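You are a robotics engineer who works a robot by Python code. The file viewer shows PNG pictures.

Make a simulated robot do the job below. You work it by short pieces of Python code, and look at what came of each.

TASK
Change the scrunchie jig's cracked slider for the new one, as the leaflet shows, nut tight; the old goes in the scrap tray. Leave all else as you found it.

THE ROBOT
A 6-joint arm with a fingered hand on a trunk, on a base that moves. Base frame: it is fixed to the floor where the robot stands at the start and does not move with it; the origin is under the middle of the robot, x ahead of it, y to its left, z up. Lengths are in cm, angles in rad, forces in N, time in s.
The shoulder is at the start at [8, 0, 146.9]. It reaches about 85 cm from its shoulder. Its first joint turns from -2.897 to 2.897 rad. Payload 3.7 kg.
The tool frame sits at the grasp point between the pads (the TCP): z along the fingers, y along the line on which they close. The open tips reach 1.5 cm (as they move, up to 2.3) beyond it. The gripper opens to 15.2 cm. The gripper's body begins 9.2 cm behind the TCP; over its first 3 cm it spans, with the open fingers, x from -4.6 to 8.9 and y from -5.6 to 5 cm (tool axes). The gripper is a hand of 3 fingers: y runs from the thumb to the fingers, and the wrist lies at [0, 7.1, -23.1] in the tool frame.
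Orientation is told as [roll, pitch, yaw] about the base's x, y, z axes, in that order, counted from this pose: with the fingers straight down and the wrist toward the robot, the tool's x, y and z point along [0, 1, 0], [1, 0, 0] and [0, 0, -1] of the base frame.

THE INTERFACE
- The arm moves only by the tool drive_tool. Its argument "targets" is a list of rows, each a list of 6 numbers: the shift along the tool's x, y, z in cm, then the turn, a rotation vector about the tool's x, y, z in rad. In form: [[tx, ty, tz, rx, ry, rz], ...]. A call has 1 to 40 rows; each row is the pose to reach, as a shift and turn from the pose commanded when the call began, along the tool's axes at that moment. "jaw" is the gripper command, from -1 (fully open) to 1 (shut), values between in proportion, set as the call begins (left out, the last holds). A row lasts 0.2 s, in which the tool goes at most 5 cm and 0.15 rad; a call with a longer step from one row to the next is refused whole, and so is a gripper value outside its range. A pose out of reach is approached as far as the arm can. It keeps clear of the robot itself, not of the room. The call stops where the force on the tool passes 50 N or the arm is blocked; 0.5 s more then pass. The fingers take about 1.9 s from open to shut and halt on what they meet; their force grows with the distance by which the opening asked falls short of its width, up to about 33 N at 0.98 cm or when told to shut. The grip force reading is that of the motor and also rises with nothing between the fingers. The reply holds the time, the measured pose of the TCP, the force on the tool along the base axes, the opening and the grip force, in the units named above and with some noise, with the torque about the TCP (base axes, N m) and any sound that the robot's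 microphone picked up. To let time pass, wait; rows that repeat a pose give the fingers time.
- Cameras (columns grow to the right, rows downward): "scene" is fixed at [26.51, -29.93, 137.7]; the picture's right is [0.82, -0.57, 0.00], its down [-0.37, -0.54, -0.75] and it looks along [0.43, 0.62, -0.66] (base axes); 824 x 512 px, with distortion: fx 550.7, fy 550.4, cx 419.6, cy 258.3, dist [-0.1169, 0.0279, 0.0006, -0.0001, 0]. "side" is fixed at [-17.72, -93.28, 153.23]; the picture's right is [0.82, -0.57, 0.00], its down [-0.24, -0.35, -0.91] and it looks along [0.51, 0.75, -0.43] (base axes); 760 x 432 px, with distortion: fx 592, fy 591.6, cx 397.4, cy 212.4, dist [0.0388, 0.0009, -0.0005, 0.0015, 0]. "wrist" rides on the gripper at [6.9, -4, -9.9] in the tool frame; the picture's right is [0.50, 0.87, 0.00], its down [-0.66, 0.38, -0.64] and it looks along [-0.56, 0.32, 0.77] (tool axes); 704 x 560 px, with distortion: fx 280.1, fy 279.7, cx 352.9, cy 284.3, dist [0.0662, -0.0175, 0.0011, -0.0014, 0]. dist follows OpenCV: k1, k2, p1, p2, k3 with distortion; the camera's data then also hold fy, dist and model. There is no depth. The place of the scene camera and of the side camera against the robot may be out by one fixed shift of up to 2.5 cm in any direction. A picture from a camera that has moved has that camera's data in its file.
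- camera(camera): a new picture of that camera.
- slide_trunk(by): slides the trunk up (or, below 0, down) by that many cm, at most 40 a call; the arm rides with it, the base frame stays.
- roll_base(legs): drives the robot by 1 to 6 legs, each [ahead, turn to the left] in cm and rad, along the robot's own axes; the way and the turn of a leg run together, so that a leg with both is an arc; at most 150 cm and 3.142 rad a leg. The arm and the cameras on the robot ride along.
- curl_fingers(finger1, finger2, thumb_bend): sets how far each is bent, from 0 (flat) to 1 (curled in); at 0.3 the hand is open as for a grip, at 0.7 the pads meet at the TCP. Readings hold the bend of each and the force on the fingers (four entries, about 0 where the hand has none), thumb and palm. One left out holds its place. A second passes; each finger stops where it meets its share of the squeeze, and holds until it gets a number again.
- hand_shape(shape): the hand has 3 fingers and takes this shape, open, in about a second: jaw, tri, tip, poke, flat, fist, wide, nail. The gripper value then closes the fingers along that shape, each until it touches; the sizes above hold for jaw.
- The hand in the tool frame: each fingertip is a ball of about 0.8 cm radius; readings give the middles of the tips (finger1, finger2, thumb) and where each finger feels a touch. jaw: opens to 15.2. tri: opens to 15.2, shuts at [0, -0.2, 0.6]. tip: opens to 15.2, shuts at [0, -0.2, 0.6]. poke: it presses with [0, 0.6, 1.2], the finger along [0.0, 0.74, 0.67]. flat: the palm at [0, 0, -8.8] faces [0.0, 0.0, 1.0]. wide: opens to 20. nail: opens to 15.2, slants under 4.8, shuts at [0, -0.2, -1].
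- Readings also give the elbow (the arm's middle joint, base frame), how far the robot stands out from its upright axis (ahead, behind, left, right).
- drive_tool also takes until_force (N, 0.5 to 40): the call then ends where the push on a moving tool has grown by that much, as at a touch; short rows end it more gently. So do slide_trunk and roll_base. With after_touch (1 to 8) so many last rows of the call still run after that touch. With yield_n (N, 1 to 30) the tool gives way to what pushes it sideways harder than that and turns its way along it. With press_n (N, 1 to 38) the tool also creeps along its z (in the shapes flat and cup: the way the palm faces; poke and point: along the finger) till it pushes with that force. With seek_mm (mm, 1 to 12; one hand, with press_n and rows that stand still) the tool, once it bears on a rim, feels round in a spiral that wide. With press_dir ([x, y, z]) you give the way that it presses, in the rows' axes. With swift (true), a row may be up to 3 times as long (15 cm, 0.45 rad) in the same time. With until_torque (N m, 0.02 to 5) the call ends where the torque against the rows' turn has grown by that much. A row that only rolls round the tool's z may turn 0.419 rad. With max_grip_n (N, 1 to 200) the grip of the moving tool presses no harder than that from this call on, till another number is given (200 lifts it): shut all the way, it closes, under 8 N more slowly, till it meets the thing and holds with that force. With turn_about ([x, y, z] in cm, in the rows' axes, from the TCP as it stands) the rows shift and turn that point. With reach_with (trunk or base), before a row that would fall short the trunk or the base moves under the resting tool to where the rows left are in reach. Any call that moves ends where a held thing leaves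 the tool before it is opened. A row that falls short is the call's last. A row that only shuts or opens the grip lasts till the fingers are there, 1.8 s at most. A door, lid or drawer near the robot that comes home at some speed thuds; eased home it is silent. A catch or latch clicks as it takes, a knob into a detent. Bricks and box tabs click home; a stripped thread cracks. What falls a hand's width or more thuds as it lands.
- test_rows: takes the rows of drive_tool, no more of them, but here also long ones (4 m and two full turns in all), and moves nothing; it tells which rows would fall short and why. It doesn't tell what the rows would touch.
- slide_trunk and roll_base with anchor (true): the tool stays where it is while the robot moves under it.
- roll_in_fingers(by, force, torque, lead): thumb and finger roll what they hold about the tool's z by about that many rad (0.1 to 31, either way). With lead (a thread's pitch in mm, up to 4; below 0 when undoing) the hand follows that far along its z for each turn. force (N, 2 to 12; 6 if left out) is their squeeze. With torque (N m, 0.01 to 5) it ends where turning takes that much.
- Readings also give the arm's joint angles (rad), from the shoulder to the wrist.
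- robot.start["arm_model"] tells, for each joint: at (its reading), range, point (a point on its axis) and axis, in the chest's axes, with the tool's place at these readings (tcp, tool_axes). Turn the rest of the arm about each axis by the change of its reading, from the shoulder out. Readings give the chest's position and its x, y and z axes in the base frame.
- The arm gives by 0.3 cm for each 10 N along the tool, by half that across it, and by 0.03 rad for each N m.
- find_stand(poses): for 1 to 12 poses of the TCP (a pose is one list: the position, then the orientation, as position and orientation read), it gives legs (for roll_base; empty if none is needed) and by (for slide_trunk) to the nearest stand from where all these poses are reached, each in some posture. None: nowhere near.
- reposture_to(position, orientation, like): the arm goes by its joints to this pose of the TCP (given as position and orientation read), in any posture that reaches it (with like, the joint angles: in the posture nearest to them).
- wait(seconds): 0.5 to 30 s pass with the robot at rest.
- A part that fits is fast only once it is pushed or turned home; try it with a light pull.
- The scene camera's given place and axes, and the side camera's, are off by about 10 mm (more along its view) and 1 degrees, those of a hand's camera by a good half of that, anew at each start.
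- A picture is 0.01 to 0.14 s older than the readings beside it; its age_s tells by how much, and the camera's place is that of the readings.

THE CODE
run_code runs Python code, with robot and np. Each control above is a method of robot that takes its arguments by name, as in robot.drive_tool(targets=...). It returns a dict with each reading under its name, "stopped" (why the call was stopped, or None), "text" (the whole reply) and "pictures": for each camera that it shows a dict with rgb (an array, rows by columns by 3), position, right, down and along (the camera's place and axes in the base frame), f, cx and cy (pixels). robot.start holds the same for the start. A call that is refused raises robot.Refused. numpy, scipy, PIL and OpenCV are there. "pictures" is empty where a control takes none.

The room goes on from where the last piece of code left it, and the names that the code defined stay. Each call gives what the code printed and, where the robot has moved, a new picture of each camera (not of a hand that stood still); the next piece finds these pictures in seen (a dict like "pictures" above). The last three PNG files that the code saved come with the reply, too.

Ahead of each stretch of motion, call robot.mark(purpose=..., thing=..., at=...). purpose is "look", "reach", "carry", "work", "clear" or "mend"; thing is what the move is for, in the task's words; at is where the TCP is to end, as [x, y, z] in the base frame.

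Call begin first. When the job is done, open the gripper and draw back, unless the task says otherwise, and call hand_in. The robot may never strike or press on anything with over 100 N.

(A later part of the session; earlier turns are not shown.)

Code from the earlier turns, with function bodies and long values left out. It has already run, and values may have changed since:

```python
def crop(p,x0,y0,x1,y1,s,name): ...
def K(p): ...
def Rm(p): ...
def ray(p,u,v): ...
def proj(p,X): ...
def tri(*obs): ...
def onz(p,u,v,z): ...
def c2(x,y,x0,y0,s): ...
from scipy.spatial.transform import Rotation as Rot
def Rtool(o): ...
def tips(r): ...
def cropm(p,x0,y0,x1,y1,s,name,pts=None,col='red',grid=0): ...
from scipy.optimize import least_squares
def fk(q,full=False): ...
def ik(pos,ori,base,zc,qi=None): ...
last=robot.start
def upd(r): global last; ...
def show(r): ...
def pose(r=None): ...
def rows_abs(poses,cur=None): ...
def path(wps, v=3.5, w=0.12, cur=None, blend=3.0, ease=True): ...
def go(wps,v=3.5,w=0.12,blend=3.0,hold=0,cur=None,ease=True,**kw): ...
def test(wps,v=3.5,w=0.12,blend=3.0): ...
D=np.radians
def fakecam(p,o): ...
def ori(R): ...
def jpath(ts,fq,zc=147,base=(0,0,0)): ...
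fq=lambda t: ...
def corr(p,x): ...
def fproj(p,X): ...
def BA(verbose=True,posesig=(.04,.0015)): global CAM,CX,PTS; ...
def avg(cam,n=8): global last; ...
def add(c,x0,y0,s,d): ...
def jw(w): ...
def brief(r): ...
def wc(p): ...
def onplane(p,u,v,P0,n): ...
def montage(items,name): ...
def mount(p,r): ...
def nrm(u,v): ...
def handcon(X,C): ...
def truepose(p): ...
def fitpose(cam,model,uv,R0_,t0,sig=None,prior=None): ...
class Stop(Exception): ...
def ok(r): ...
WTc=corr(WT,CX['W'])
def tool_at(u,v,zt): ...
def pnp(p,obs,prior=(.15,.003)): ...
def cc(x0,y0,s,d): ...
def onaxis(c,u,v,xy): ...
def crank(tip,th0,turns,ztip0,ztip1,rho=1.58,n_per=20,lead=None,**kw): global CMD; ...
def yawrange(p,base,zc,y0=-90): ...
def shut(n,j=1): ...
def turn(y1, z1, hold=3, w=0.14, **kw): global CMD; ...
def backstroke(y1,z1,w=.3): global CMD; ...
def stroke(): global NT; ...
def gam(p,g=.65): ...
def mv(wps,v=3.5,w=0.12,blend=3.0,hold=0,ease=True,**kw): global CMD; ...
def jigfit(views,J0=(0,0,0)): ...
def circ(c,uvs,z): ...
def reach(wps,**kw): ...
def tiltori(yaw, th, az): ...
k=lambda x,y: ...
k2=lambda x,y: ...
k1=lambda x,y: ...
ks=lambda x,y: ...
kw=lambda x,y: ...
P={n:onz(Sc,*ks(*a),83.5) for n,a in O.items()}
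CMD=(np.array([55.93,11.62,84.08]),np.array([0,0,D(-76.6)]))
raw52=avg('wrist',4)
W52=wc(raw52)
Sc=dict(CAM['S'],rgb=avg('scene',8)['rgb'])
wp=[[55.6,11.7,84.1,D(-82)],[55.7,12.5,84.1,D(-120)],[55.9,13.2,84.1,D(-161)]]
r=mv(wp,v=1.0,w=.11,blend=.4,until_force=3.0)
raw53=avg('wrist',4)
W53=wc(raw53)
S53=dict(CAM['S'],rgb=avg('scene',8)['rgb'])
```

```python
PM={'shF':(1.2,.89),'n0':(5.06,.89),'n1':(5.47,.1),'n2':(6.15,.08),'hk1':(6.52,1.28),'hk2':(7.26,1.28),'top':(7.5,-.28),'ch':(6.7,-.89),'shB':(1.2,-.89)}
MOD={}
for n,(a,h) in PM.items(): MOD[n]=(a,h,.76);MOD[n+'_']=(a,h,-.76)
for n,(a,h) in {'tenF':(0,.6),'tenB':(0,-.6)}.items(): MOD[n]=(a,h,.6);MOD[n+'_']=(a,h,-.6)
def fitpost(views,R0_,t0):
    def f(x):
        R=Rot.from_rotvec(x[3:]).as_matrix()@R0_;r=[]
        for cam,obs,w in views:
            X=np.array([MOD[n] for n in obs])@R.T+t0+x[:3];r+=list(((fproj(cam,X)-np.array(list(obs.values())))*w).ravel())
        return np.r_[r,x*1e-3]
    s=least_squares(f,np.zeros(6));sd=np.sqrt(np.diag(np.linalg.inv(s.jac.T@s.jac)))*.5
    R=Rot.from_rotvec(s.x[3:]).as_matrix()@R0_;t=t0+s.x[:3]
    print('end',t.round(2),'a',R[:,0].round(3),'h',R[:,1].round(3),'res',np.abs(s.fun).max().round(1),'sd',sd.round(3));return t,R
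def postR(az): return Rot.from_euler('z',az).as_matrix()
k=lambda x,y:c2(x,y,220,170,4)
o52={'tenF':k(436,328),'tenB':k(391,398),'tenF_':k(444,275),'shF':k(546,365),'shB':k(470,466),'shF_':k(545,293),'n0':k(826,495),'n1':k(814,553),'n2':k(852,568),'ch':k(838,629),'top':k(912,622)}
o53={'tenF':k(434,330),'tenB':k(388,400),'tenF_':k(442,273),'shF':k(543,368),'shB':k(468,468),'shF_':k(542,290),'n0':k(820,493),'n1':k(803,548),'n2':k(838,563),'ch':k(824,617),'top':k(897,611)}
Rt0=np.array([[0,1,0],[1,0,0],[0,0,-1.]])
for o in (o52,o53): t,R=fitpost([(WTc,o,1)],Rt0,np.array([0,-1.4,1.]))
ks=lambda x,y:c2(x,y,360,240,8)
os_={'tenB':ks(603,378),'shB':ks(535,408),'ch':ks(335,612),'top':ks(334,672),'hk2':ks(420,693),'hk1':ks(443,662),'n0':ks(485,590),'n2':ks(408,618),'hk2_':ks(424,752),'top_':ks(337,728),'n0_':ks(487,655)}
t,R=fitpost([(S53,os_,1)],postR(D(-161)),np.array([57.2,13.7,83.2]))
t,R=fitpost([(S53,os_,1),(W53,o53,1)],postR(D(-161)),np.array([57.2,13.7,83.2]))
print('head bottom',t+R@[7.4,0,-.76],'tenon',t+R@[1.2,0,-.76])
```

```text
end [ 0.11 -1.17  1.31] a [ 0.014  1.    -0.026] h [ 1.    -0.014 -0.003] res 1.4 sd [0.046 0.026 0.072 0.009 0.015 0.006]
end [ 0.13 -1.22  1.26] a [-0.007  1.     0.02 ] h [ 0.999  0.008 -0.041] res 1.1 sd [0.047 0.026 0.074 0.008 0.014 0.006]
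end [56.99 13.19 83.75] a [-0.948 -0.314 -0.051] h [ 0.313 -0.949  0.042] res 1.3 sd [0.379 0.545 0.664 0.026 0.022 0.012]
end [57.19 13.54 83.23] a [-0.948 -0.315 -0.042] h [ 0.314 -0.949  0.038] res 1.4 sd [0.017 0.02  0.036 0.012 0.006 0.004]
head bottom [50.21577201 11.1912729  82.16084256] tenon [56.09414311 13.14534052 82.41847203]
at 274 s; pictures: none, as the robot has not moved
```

```python
PIN=np.array([0,.9,.6])
def hp(P_,th,yaw,az=None,pin=None):
    # hand pose with the pinch point at P_, leaned by th toward az (default: the fingers' side)
    o=tiltori(yaw,th,yaw if az is None else az); return np.array(P_,float)-Rtool(o)@(PIN if pin is None else pin),o
def runp(ps,hold=0,**kw):
    global CMD
    rows=rows_abs(ps,CMD);rows+=[rows[-1]]*hold
    t=robot.test_rows(targets=rows)['text']
    if 'every row is in reach' not in t: raise Stop(t)
    r=upd(robot.drive_tool(targets=rows,**kw))
    CMD=(ps[-1][0].copy(),ps[-1][1].copy()) if r['stopped'] is None else pose(r)
    return r
sm=lambda u:np.clip(u,0,1)**2*(3-2*np.clip(u,0,1))
YP=D(-161);av=np.array([np.cos(YP),np.sin(YP),0]);hv=np.array([-av[1],av[0],0])
P0=CMD[0]+Rtool(CMD[1])@PIN;print(P0)
P1=P0-0.6*av+[0,0,-0.36]
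psB=[hp(P0+(P1-P0)*u,D(12)*u,YP) for u in (.15,.4,.7,.92,1)]
P2=P1+2.25*av+0.15*hv+[0,0,.3]
us=sm(np.linspace(0,1,15)[1:])*.5+np.linspace(0,1,15)[1:]*.5
psC=[psB[-1]]+[hp(P1+0.15*hv*sm(u*6)+[0,0,.3*sm(u*2.5)]+2.25*av*sm((u-.42)/.58),D(12+48*u),YP) for u in us]
print(robot.test_rows(targets=rows_abs(psB+psC,CMD))['text'])
print(P1,P2,psC[-1])
```

```text
[55.04903328 12.90698866 83.5       ]
every row is in reach
fingertips at the last pose, as now bent (base frame): [[54.0, 10.7, 83.5], [53.1, 13.7, 83.7], [55.0, 12.9, 86.3]]
[55.61634443 13.10232955 83.14      ] [53.53776286 12.22797342 83.44      ] (array([53.47194035, 12.20530891, 84.51942286]), array([ 0.        ,  1.04719755, -2.8099801 ]))
at 274 s; pictures: scene, wrist, side
```

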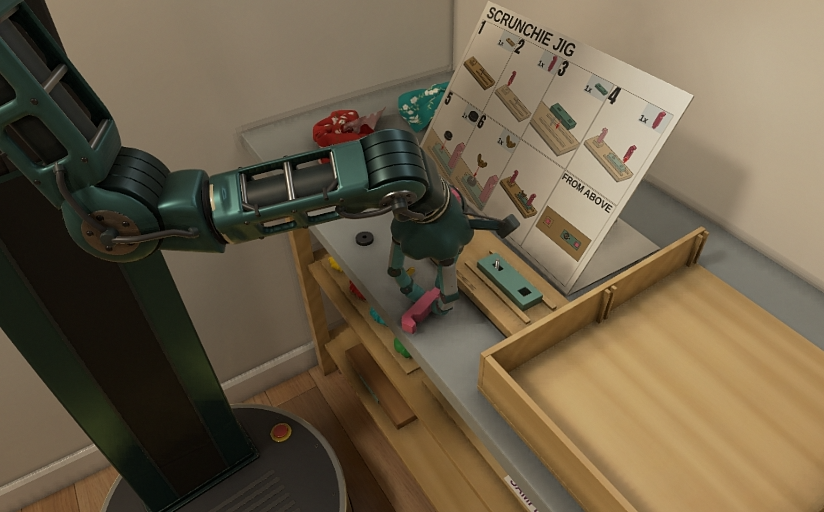

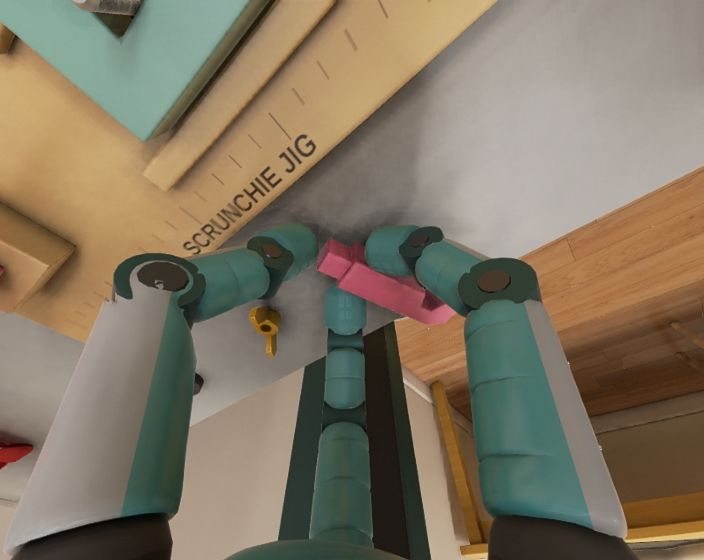

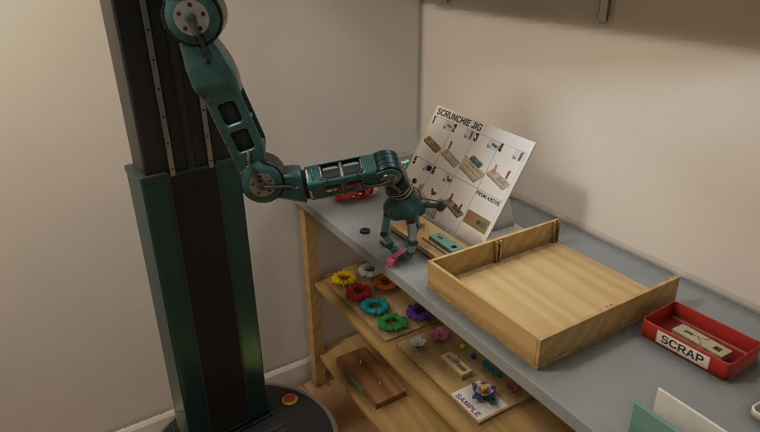

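```python
robot.mark(purpose='mend',thing='post',at=psC[-1][0].round(2).tolist())
r=ok(runp(psB,until_force=4.0))
raw54=avg('wrist',3);W54=wc(raw54)
S54=dict(CAM['S'],rgb=avg('scene',4)['rgb']);cropm(S54,360,240,500,350,6,'c1.png',grid=10)
r=runp(psC,jaw=jw(3.0),until_force=3.0);brief(r);print(tips(r).round(2),r['joint angles'],r['elbow'])
raw55=avg('wrist',4);W55=wc(raw55);print(truepose(raw55))
cropm(W55,220,130,490,400,4,'c2.png',grid=20)
S55=dict(CAM['S'],rgb=avg('scene',8)['rgb']);cropm(S55,340,240,500,370,7,'c3.png',grid=10)
```

```text
None t 275.8 p [56.23, 13.42, 83.98] [-0.003, 0.204, -2.802] F [-0.7, -0.4, 0.3] M [0.01, -0.01, 0.0] w 2.19 g 3.4 [2.9, 3.0, 0.0, 0.1, 0.0, 0.1] [[1.7, 1.01, 0.62], [-1.34, 0.87, 0.55], [0.04, -2.31, 0.59]] ['touch: [[0.99, 1.09, 0.62], [-0.73, 0.78, 0.63], -]', "joints allow a turn about the tool's z of: [0.524, -1.571]"]
None t 280.6 p [53.4, 12.29, 84.62] [-0.01, 1.044, -2.814] F [-0.2, 0.0, 0.0] M [0.0, 0.0, 0.01] w 2.94 g 0.1 [0.1, 0.1, 0.1, 0.0, 0.0, 0.1] [[2.07, 1.21, 0.56], [-2.04, 1.21, 0.73], [0.04, -2.31, 0.59]] ["joints allow a turn about the tool's z of: [1.222, -4.538]"]
[[53.96 10.3  83.28]
 [52.75 14.23 83.22]
 [54.99 12.8  86.32]] [-0.492, 0.03, 0.0, 1.037, 1.843, -1.442, 1.033] [19.61, 22.38, 106.0]
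(array([53.48898461, 12.47269548, 84.49094267]), array([-0.01039631,  1.04470976, -2.81421602]))
at 281 s; pictures: scene, wrist, side, c1.png, c2.png, c3.png
```

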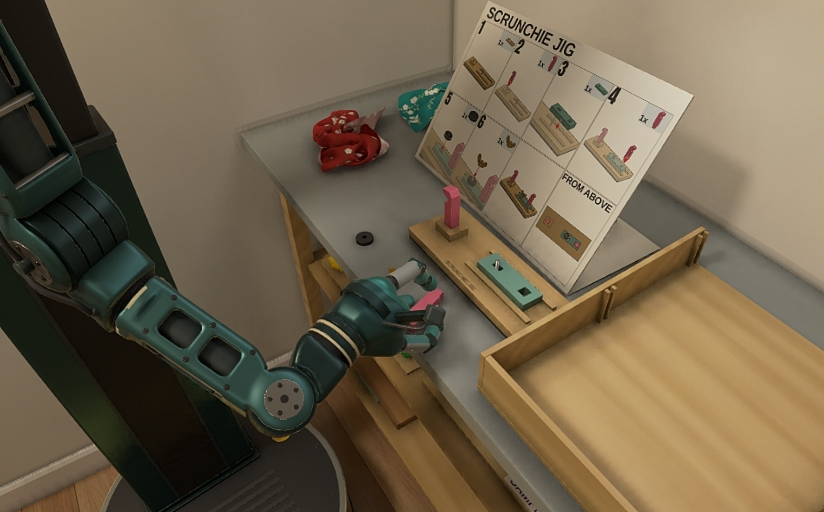

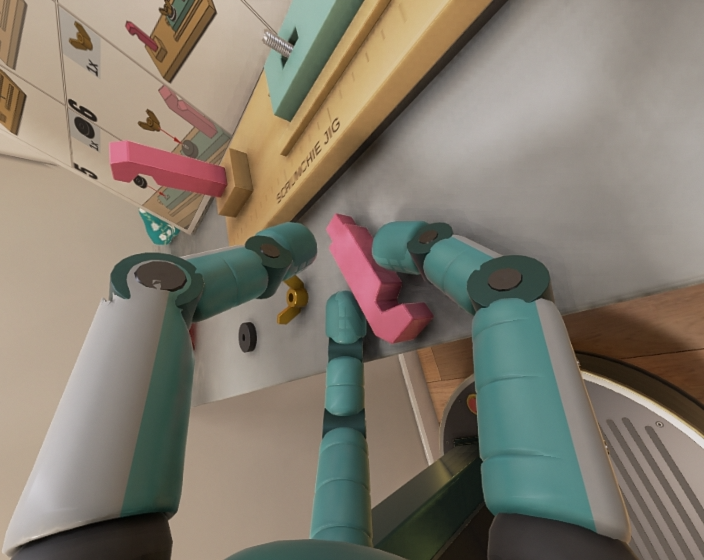

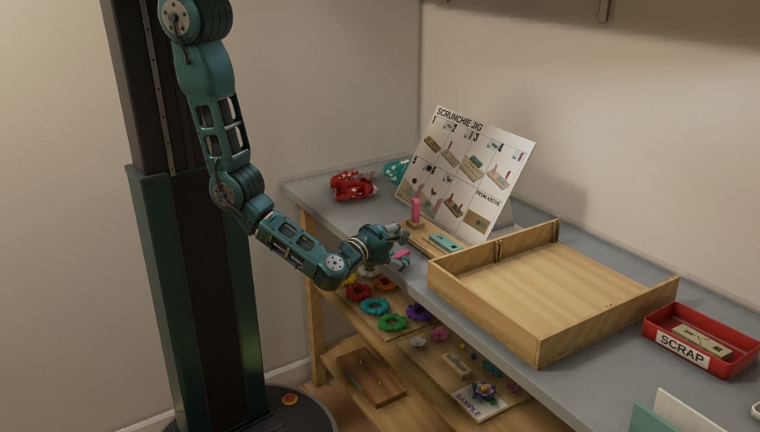

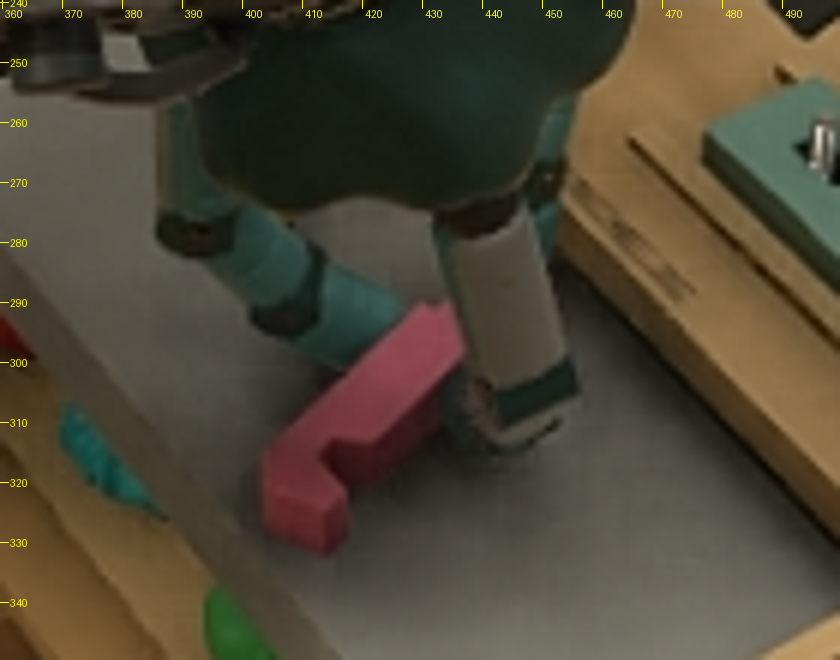

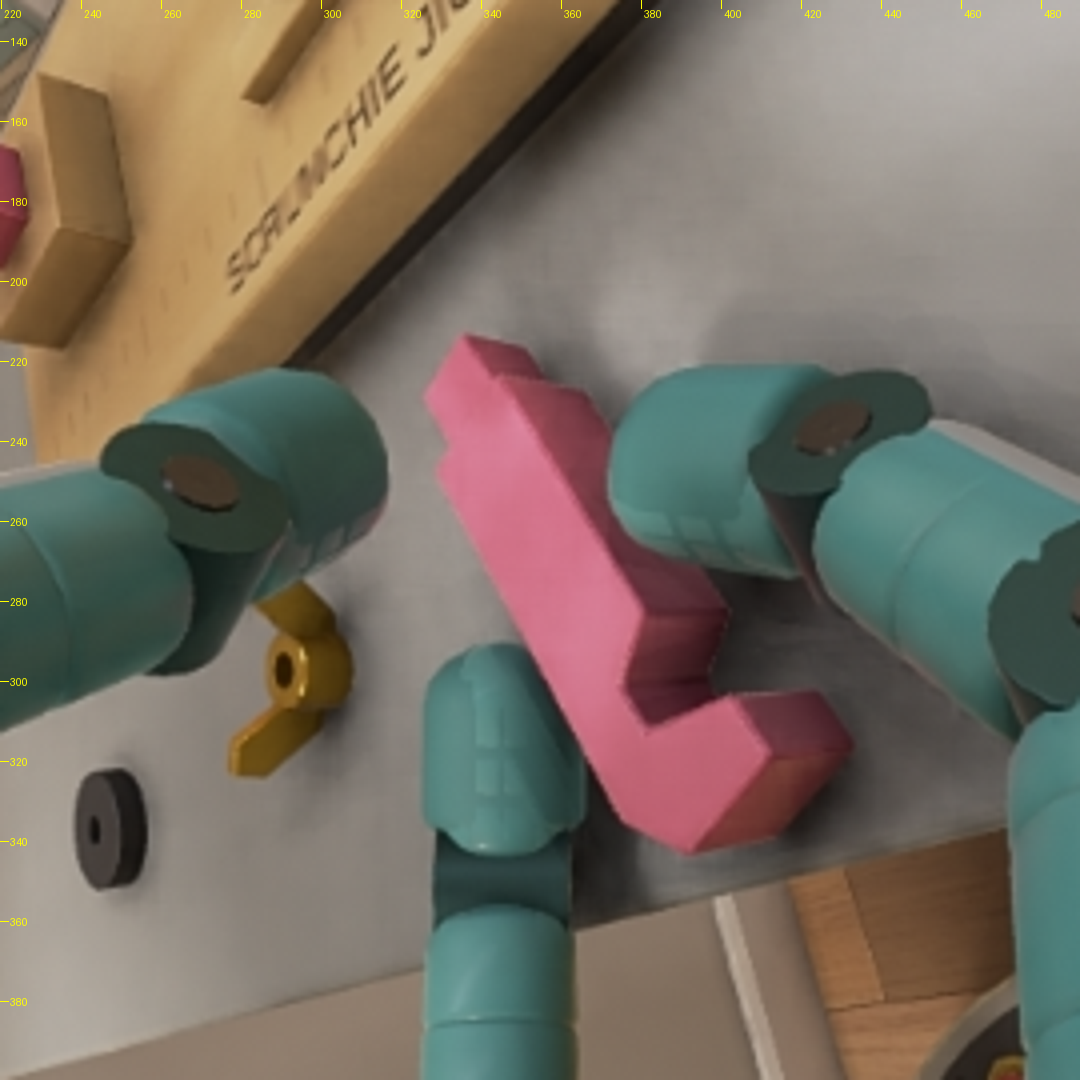

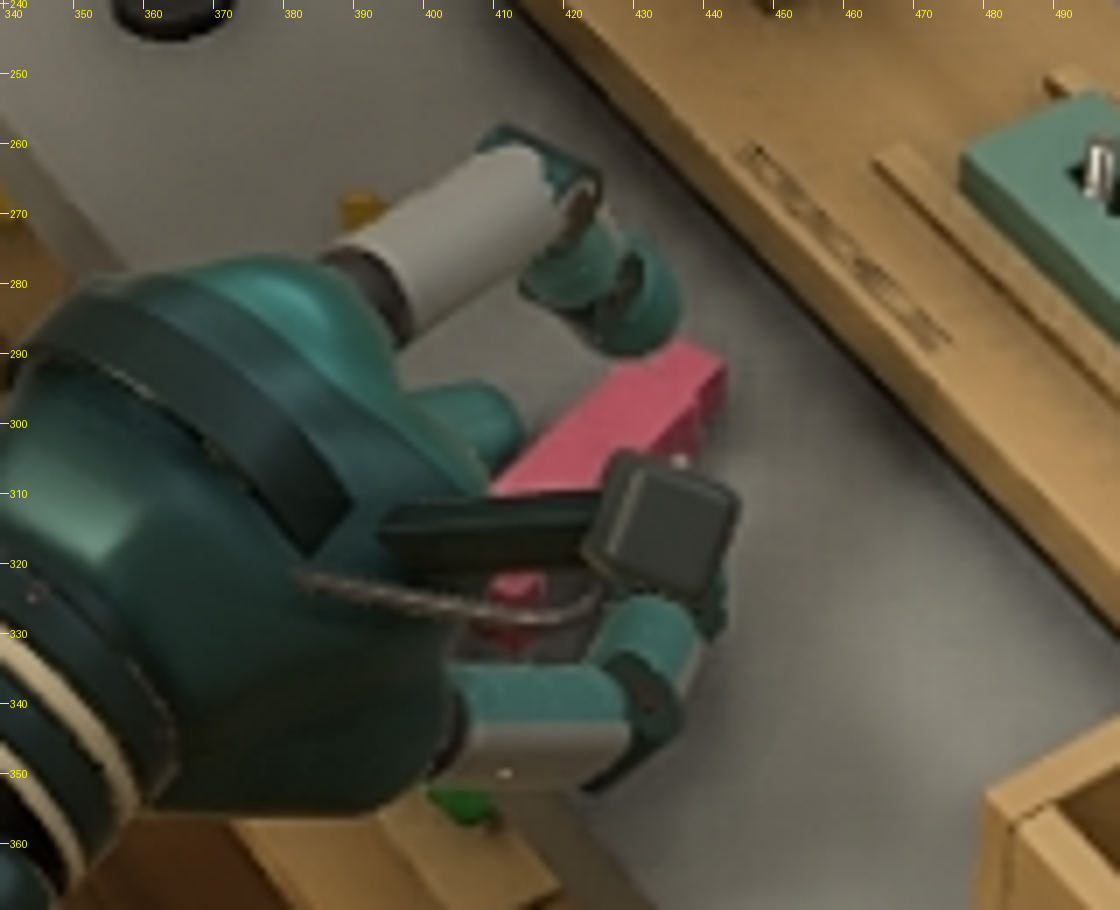

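```python
k=lambda x,y:c2(x,y,220,130,4)
o55={'tenF':k(466,334),'tenB':k(425,398),'tenF_':k(531,350),'shF':k(499,377),'shB':k(438,468),'shF_':k(586,393),'n0':k(645,612),'n0_':k(728,609),'n1':k(625,686),'n2':k(649,725),'hk1':k(729,695),'hk2':k(773,756),'hk1_':k(818,693),'hk2_':k(853,746),'top':k(692,853),'top_':k(778,836),'ch':k(622,820)}
Rh=Rtool(hp([0,0,0],D(60),YP)[1]);R55=Rh.T@postR(YP)
t55,R55=fitpost([(WTc,o55,1)],R55,PIN-R55@[4.4,0,.6])
for f in last['fingertips']: print('tip in post frame',(R55.T@(np.array(f)-t55)).round(2))
print('pinch',(R55.T@(np.array([0,.88,.6])-t55)).round(2))
print('post axes in world',(Rtool(pose()[1])@R55).round(3))
```

```text
end [ 0.16 -0.55  4.83] a [-0.046  0.514 -0.856] h [ 0.999  0.021 -0.041] res 1.7 sd [0.019 0.016 0.03  0.005 0.005 0.007]
tip in post frame [4.47 2.12 0.68]
tip in post frame [ 4.52 -1.99  0.6 ]
tip in post frame [2.73 0.02 3.69]
pinch [4.36 0.04 0.95]
post axes in world [[-0.958  0.286 -0.013]
 [-0.286 -0.958 -0.006]
 [-0.014 -0.003  1.   ]]
at 281 s; pictures: none, as the robot has not moved
```

```python
YP=D(-162.7)
Pc=CMD[0]+Rtool(CMD[1])@PIN
ps=[hp(Pc+0.08*av*min(1,i/2)+[0,0,-0.13*i],D(60),D(-161-1.7*min(1,i/2))) for i in range(1,8)]
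r=runp(ps,jaw=jw(2.4),until_force=1.5,max_grip_n=14);brief(r);print(tips(r).round(2))
raw56=avg('wrist',4);W56=wc(raw56);print(truepose(raw56))
cropm(W56,260,170,460,370,5,'c1.png',grid=20)
```

```text
stopped in row 5: the force on the tool changed by as much as was asked; the commanded pose now lies on the row's line, as far along as the tool got t 282.1 p [53.52, 12.43, 84.33] [-0.007, 1.042, -2.837] F [0.5, -0.6, 0.2] M [0.01, 0.0, -0.01] w 2.39 g 0.1 [0.0, 0.1, 0.1, 0.0, 0.0, 0.0] [[1.81, 1.09, 0.6], [-1.81, 1.02, 0.61], [0.06, -1.98, 0.6]] ["joints allow a turn about the tool's z of: [1.222, -4.538]", "stopped in row 5: the force on the tool changed by as much as was asked; the commanded pose now lies on the row's line, as far along as the tool got"]
[[54.04 10.7  83.08]
 [52.98 14.16 83.15]
 [54.98 12.83 85.74]]
(array([53.37614773, 12.44734559, 84.18080608]), array([-0.0075741 ,  1.04468032, -2.8351861 ]))
at 282 s; pictures: scene, wrist, side, c1.png
```

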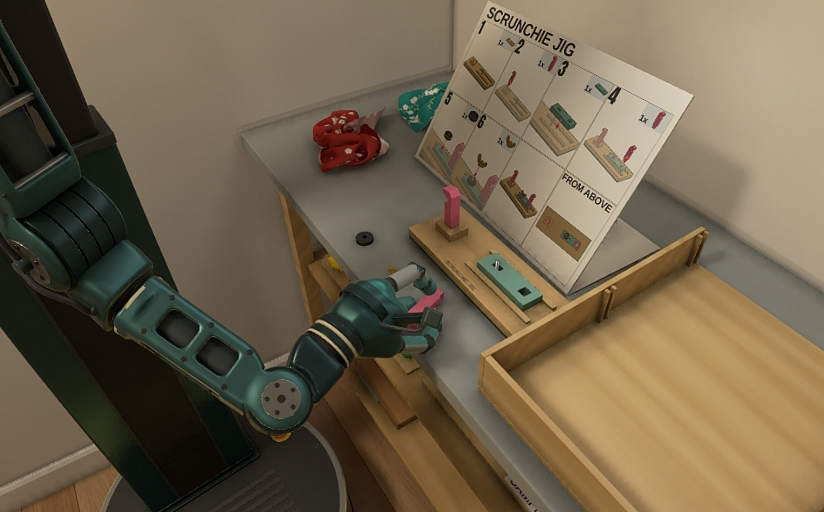

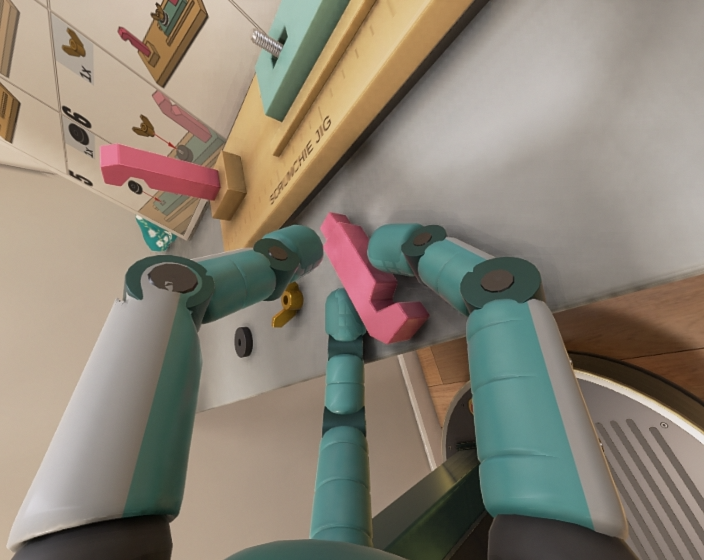

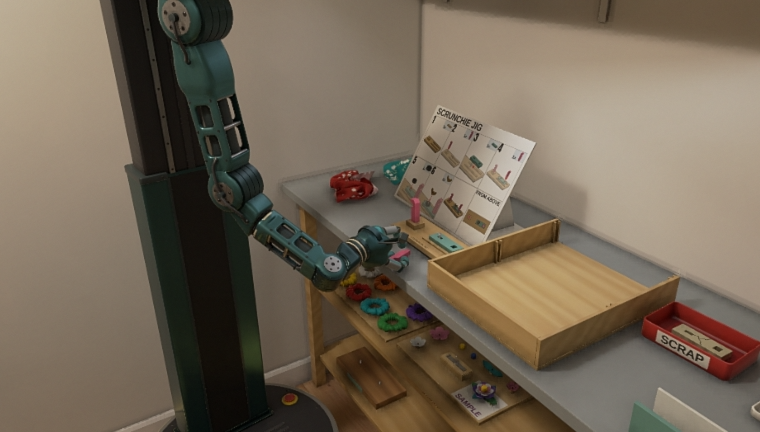

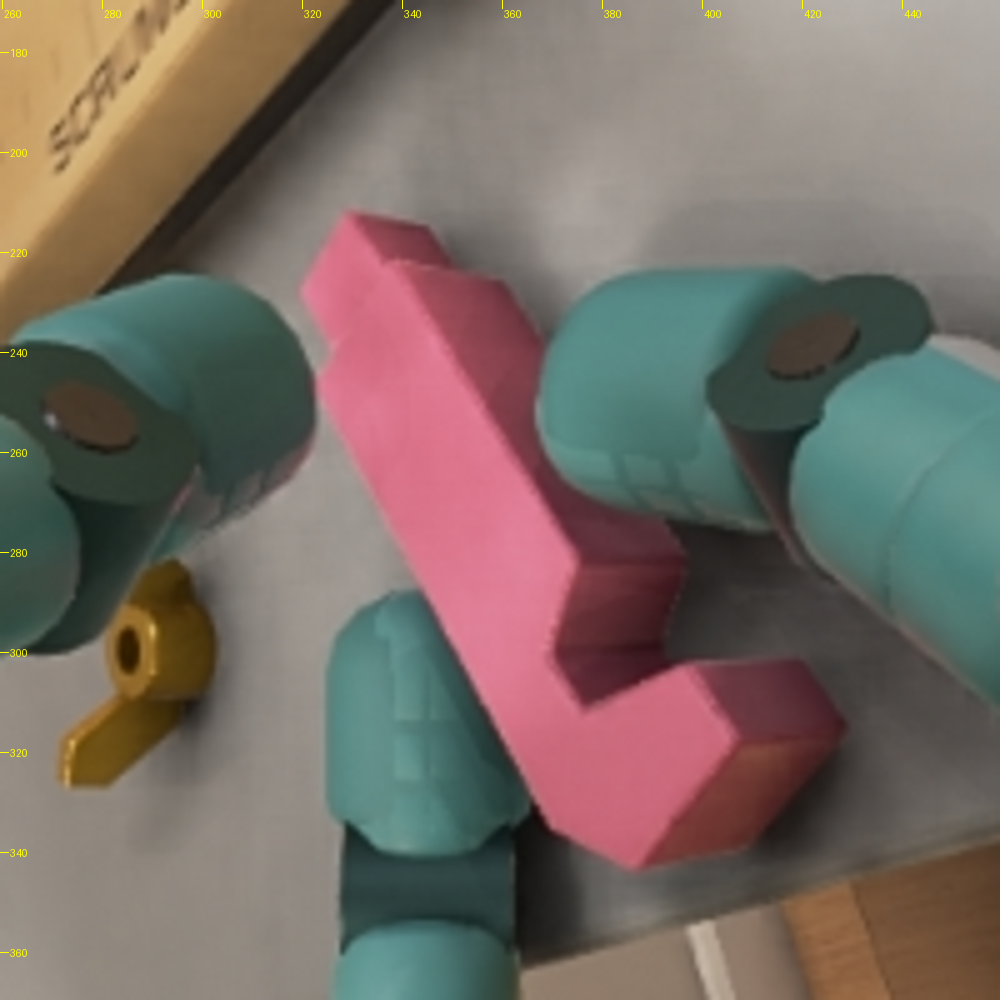

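```python
k=lambda x,y:c2(x,y,260,170,5)
o56={'tenF':k(347,211),'tenB':k(300,290),'tenF_':k(430,227),'shF':k(386,261),'shF_':k(503,283),'n0':k(578,560),'n0_':k(685,556),'n1':k(553,652),'n2':k(583,712),'hk1':k(688,663),'hk2':k(739,742),'hk1_':k(803,660),'hk2_':k(847,728),'top':k(638,870),'top_':k(748,848),'ch':k(549,826)}
t56,R56=fitpost([(WTc,o56,1)],R55,t55)
for f in last['fingertips']: print('tip in post frame',(R56.T@(np.array(f)-t56)).round(2))
print('pinch',(R56.T@(np.array([0,.88,.6])-t56)).round(2))
# where are the finger joints? (hinge discs seen from the side)
print('thumb DIP',onplane(WTc,*k(90,415),[.85,0,0],[1,0,0]).round(2),'PIP',onplane(WTc,168,277,[1.0,0,0],[1,0,0]).round(2))
```

```text
end [ 0.18 -0.97  4.55] a [-0.031  0.518 -0.855] h [ 1.     0.014 -0.028] res 1.6 sd [0.019 0.016 0.029 0.005 0.005 0.007]
tip in post frame [4.39 1.77 0.28]
tip in post frame [ 4.46 -1.85  0.34]
tip in post frame [ 2.85 -0.03  2.91]
pinch [ 4.34 -0.04  0.46]
thumb DIP [ 0.85 -3.21 -1.07] PIP [ 1.   -5.45 -4.03]
at 282 s; pictures: none, as the robot has not moved
```

```python
o_=hp([0,0,0],D(60),YP)[1];p_=np.array([53.45,12.33,84.2]);CMD=(p_,o_)
ps=[(p_+[0,0,-0.08*i],o_) for i in range(1,4)]
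r=runp(ps,until_force=2.5);brief(r)
raw57=avg('wrist',2);W57=wc(raw57)
cropm(W57,260,170,460,370,5,'c1.png',grid=20)
```

```text
stopped in row 3: the force on the tool changed by as much as was asked; the commanded pose now lies on the row's line, as far along as the tool got t 283.6 p [53.46, 12.37, 84.19] [-0.007, 1.042, -2.837] F [0.0, 0.4, 0.7] M [-0.02, -0.02, 0.02] w 2.35 g 0.2 [0.7, 0.1, 0.0, 0.0, 0.0, 0.0] [[1.73, 1.05, 0.54], [-1.7, 1.02, 0.57], [0.06, -1.98, 0.6]] ['touch: [[1.99, 1.68, 1.03], -, -]', "joints allow a turn about the tool's z of: [1.222, -4.538]", "stopped in row 3: the force on the tool changed by as much as was asked; the commanded pose now lies on the row's line, as far along as the tool got"]
at 284 s; pictures: scene, wrist, side, c1.png
```

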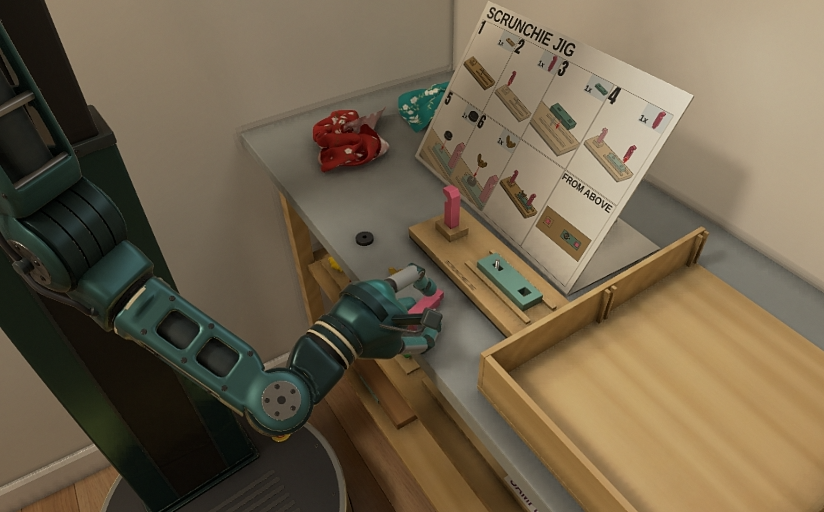

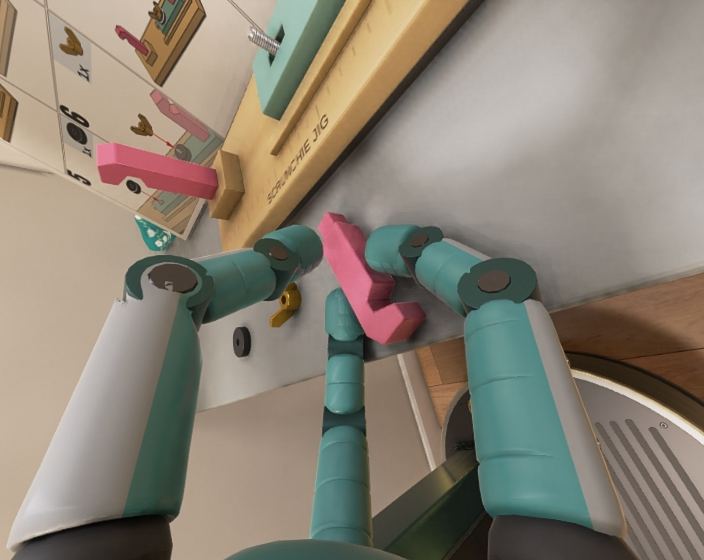

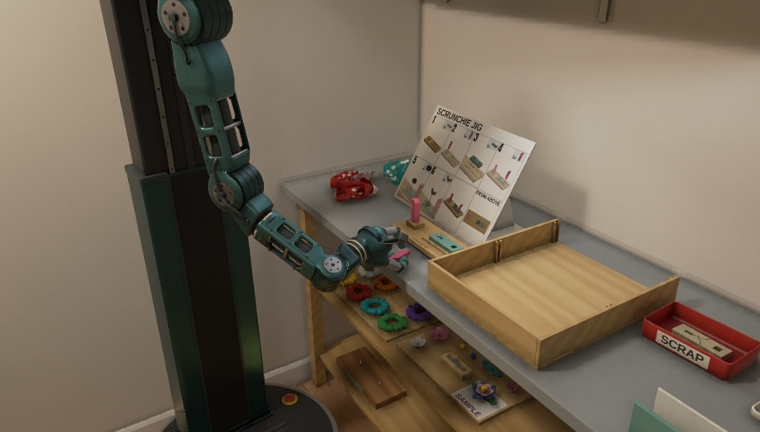

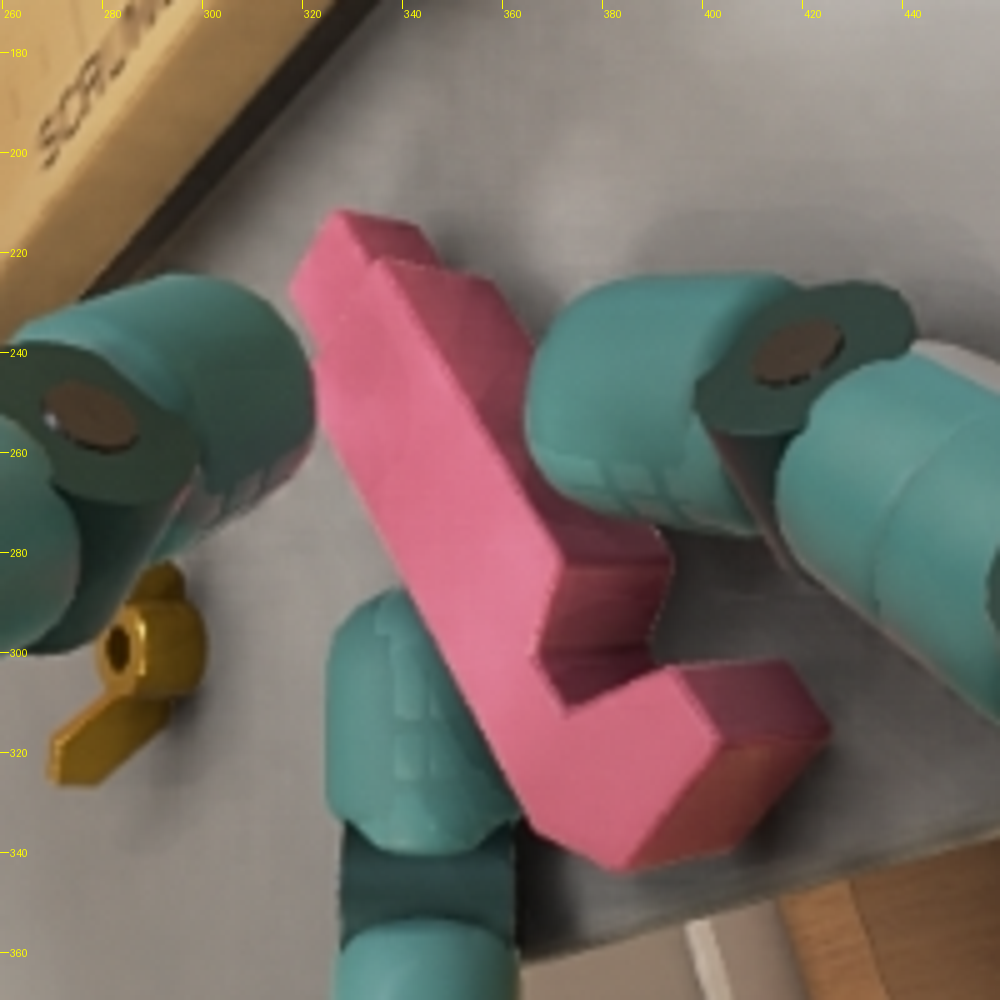

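```python
r=ok(upd(robot.curl_fingers(finger1=0.8,finger2=0.8)));print(r['bend'])
raw58=avg('wrist',3);W58=wc(raw58)
cropm(W58,260,170,460,370,5,'c1.png',grid=20)
```

```text
None t 284.5 p [53.46, 12.37, 84.19] [-0.007, 1.042, -2.837] F [-0.2, 0.6, 0.4] M [0.0, 0.05, -0.01] w 1.95 g 6.7 [7.4, 6.9, 0.0, 0.0, 0.0, 0.1] [[1.73, 1.05, 0.54], [-1.26, 0.68, 0.4], [0.06, -1.98, 0.6]] ['mean force: [0.04, 0.25, 0.79]', 'touch: [[1.06, 0.83, 0.59], [-0.7, 0.87, 0.51], -]']
[0.64, 0.67, 0.64]
at 285 s; pictures: scene, wrist, side, c1.png
```

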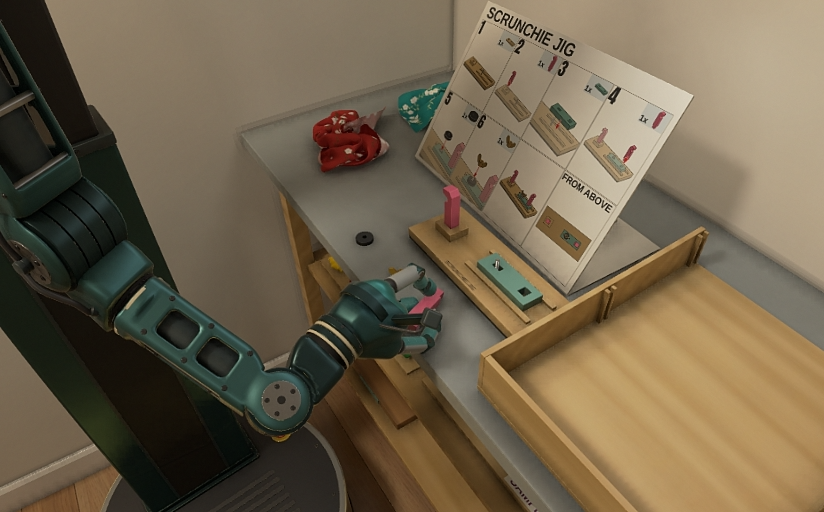

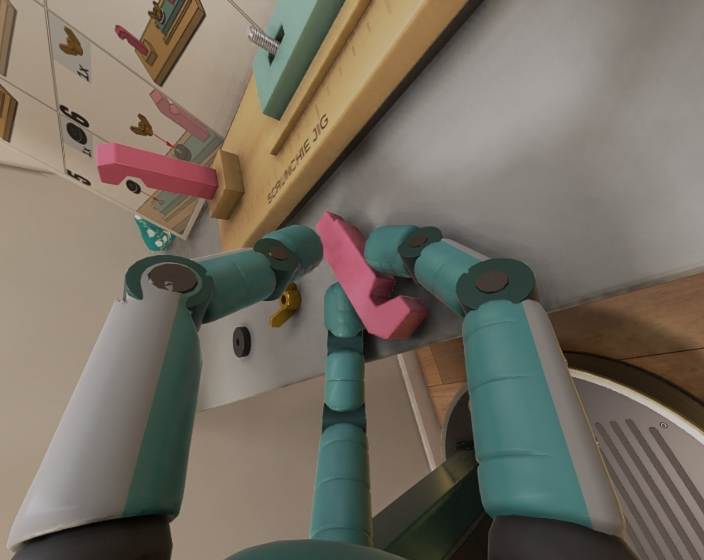

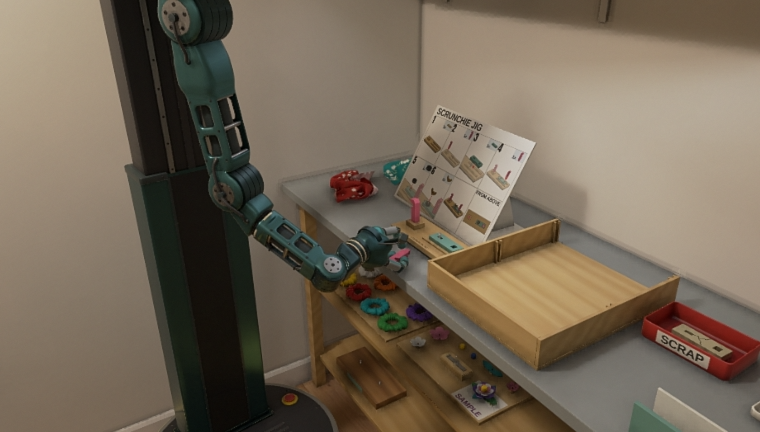

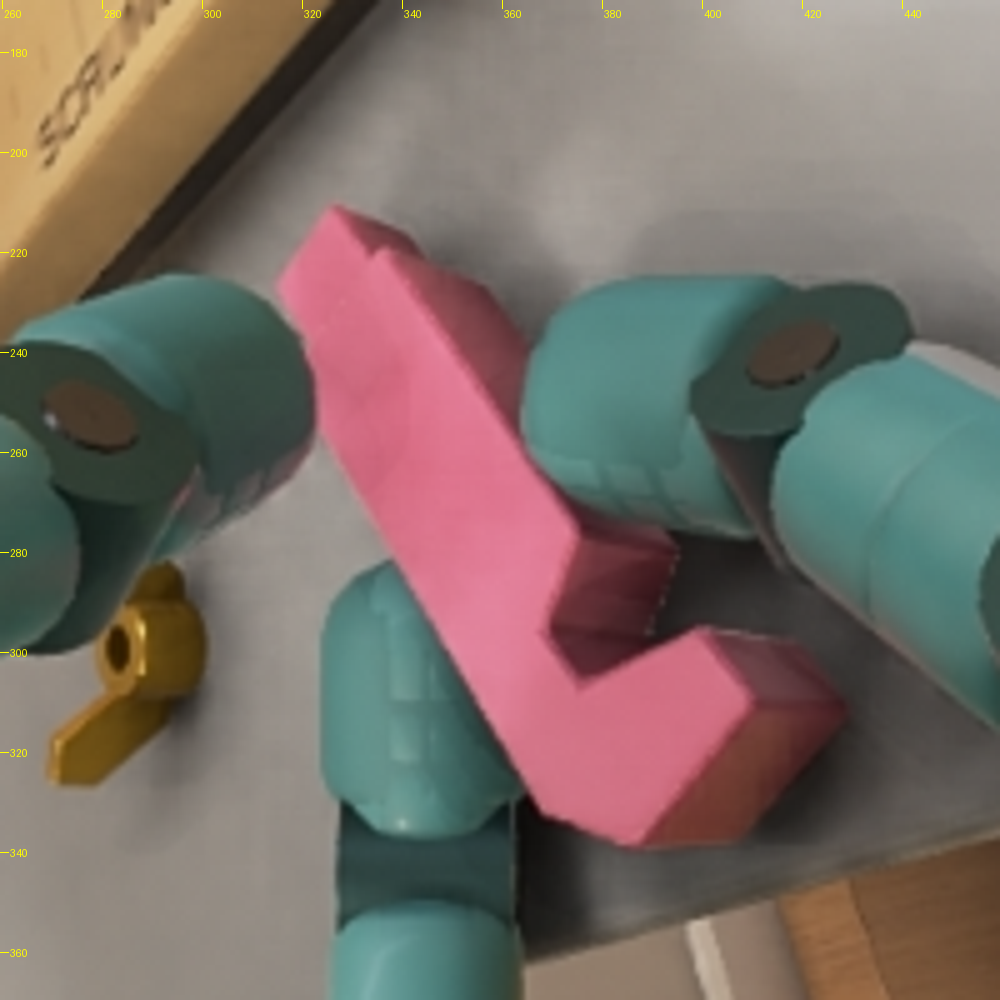

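```python
o58={'tenF':k(333,204),'tenB':k(275,291),'tenF_':k(409,234),'shF':k(380,249),'shF_':k(487,288),'n0':k(580,527),'n0_':k(681,550),'n1':k(543,632),'n2':k(579,687),'hk1':k(700,628),'hk2':k(755,704),'hk1_':k(797,643),'hk2_':k(850,714),'top':k(637,847),'top_':k(738,843),'ch':k(540,812)}
t58,R58=fitpost([(WTc,o58,1)],R56,t56)
for f in last['fingertips']: print('tip in post frame',(R58.T@(np.array(f)-t58)).round(2))
robot.mark(purpose='carry',thing='post',at=[65.1,5.4,88.5])
o_=hp([0,0,0],D(60),YP)[1];p_=CMD[0].copy();CMD=(p_,o_)
ps=[(p_+np.array([0.7,0,1.3])*u,o_) for u in (.1,.35,.7,.93,1)]
r=ok(runp(ps))
raw59=avg('wrist',3);W59=wc(raw59)
cropm(W59,260,170,460,370,5,'c1.png',grid=20)
```

```text
end [ 0.12 -1.19  4.38] a [ 0.026  0.502 -0.864] h [0.99  0.11  0.094] res 1.1 sd [0.019 0.015 0.03  0.005 0.005 0.007]
tip in post frame [4.48 1.48 0.21]
tip in post frame [ 4.34 -1.53  0.17]
tip in post frame [ 2.86 -0.5   2.54]
None t 285.9 p [53.99, 12.38, 85.38] [-0.007, 1.042, -2.837] F [0.5, -0.3, -0.6] M [0.02, -0.01, -0.01] w 1.95 g 6.6 [6.6, 6.7, 0.1, 0.0, 0.0, 0.1] [[1.73, 1.05, 0.54], [-1.26, 0.68, 0.4], [0.06, -1.98, 0.6]] ['touch: [[1.13, 0.93, 0.6], [-0.68, 0.83, 0.48], -]', "joints allow a turn about the tool's z of: [1.222, -4.538]"]
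at 286 s; pictures: scene, wrist, side, c1.png
```

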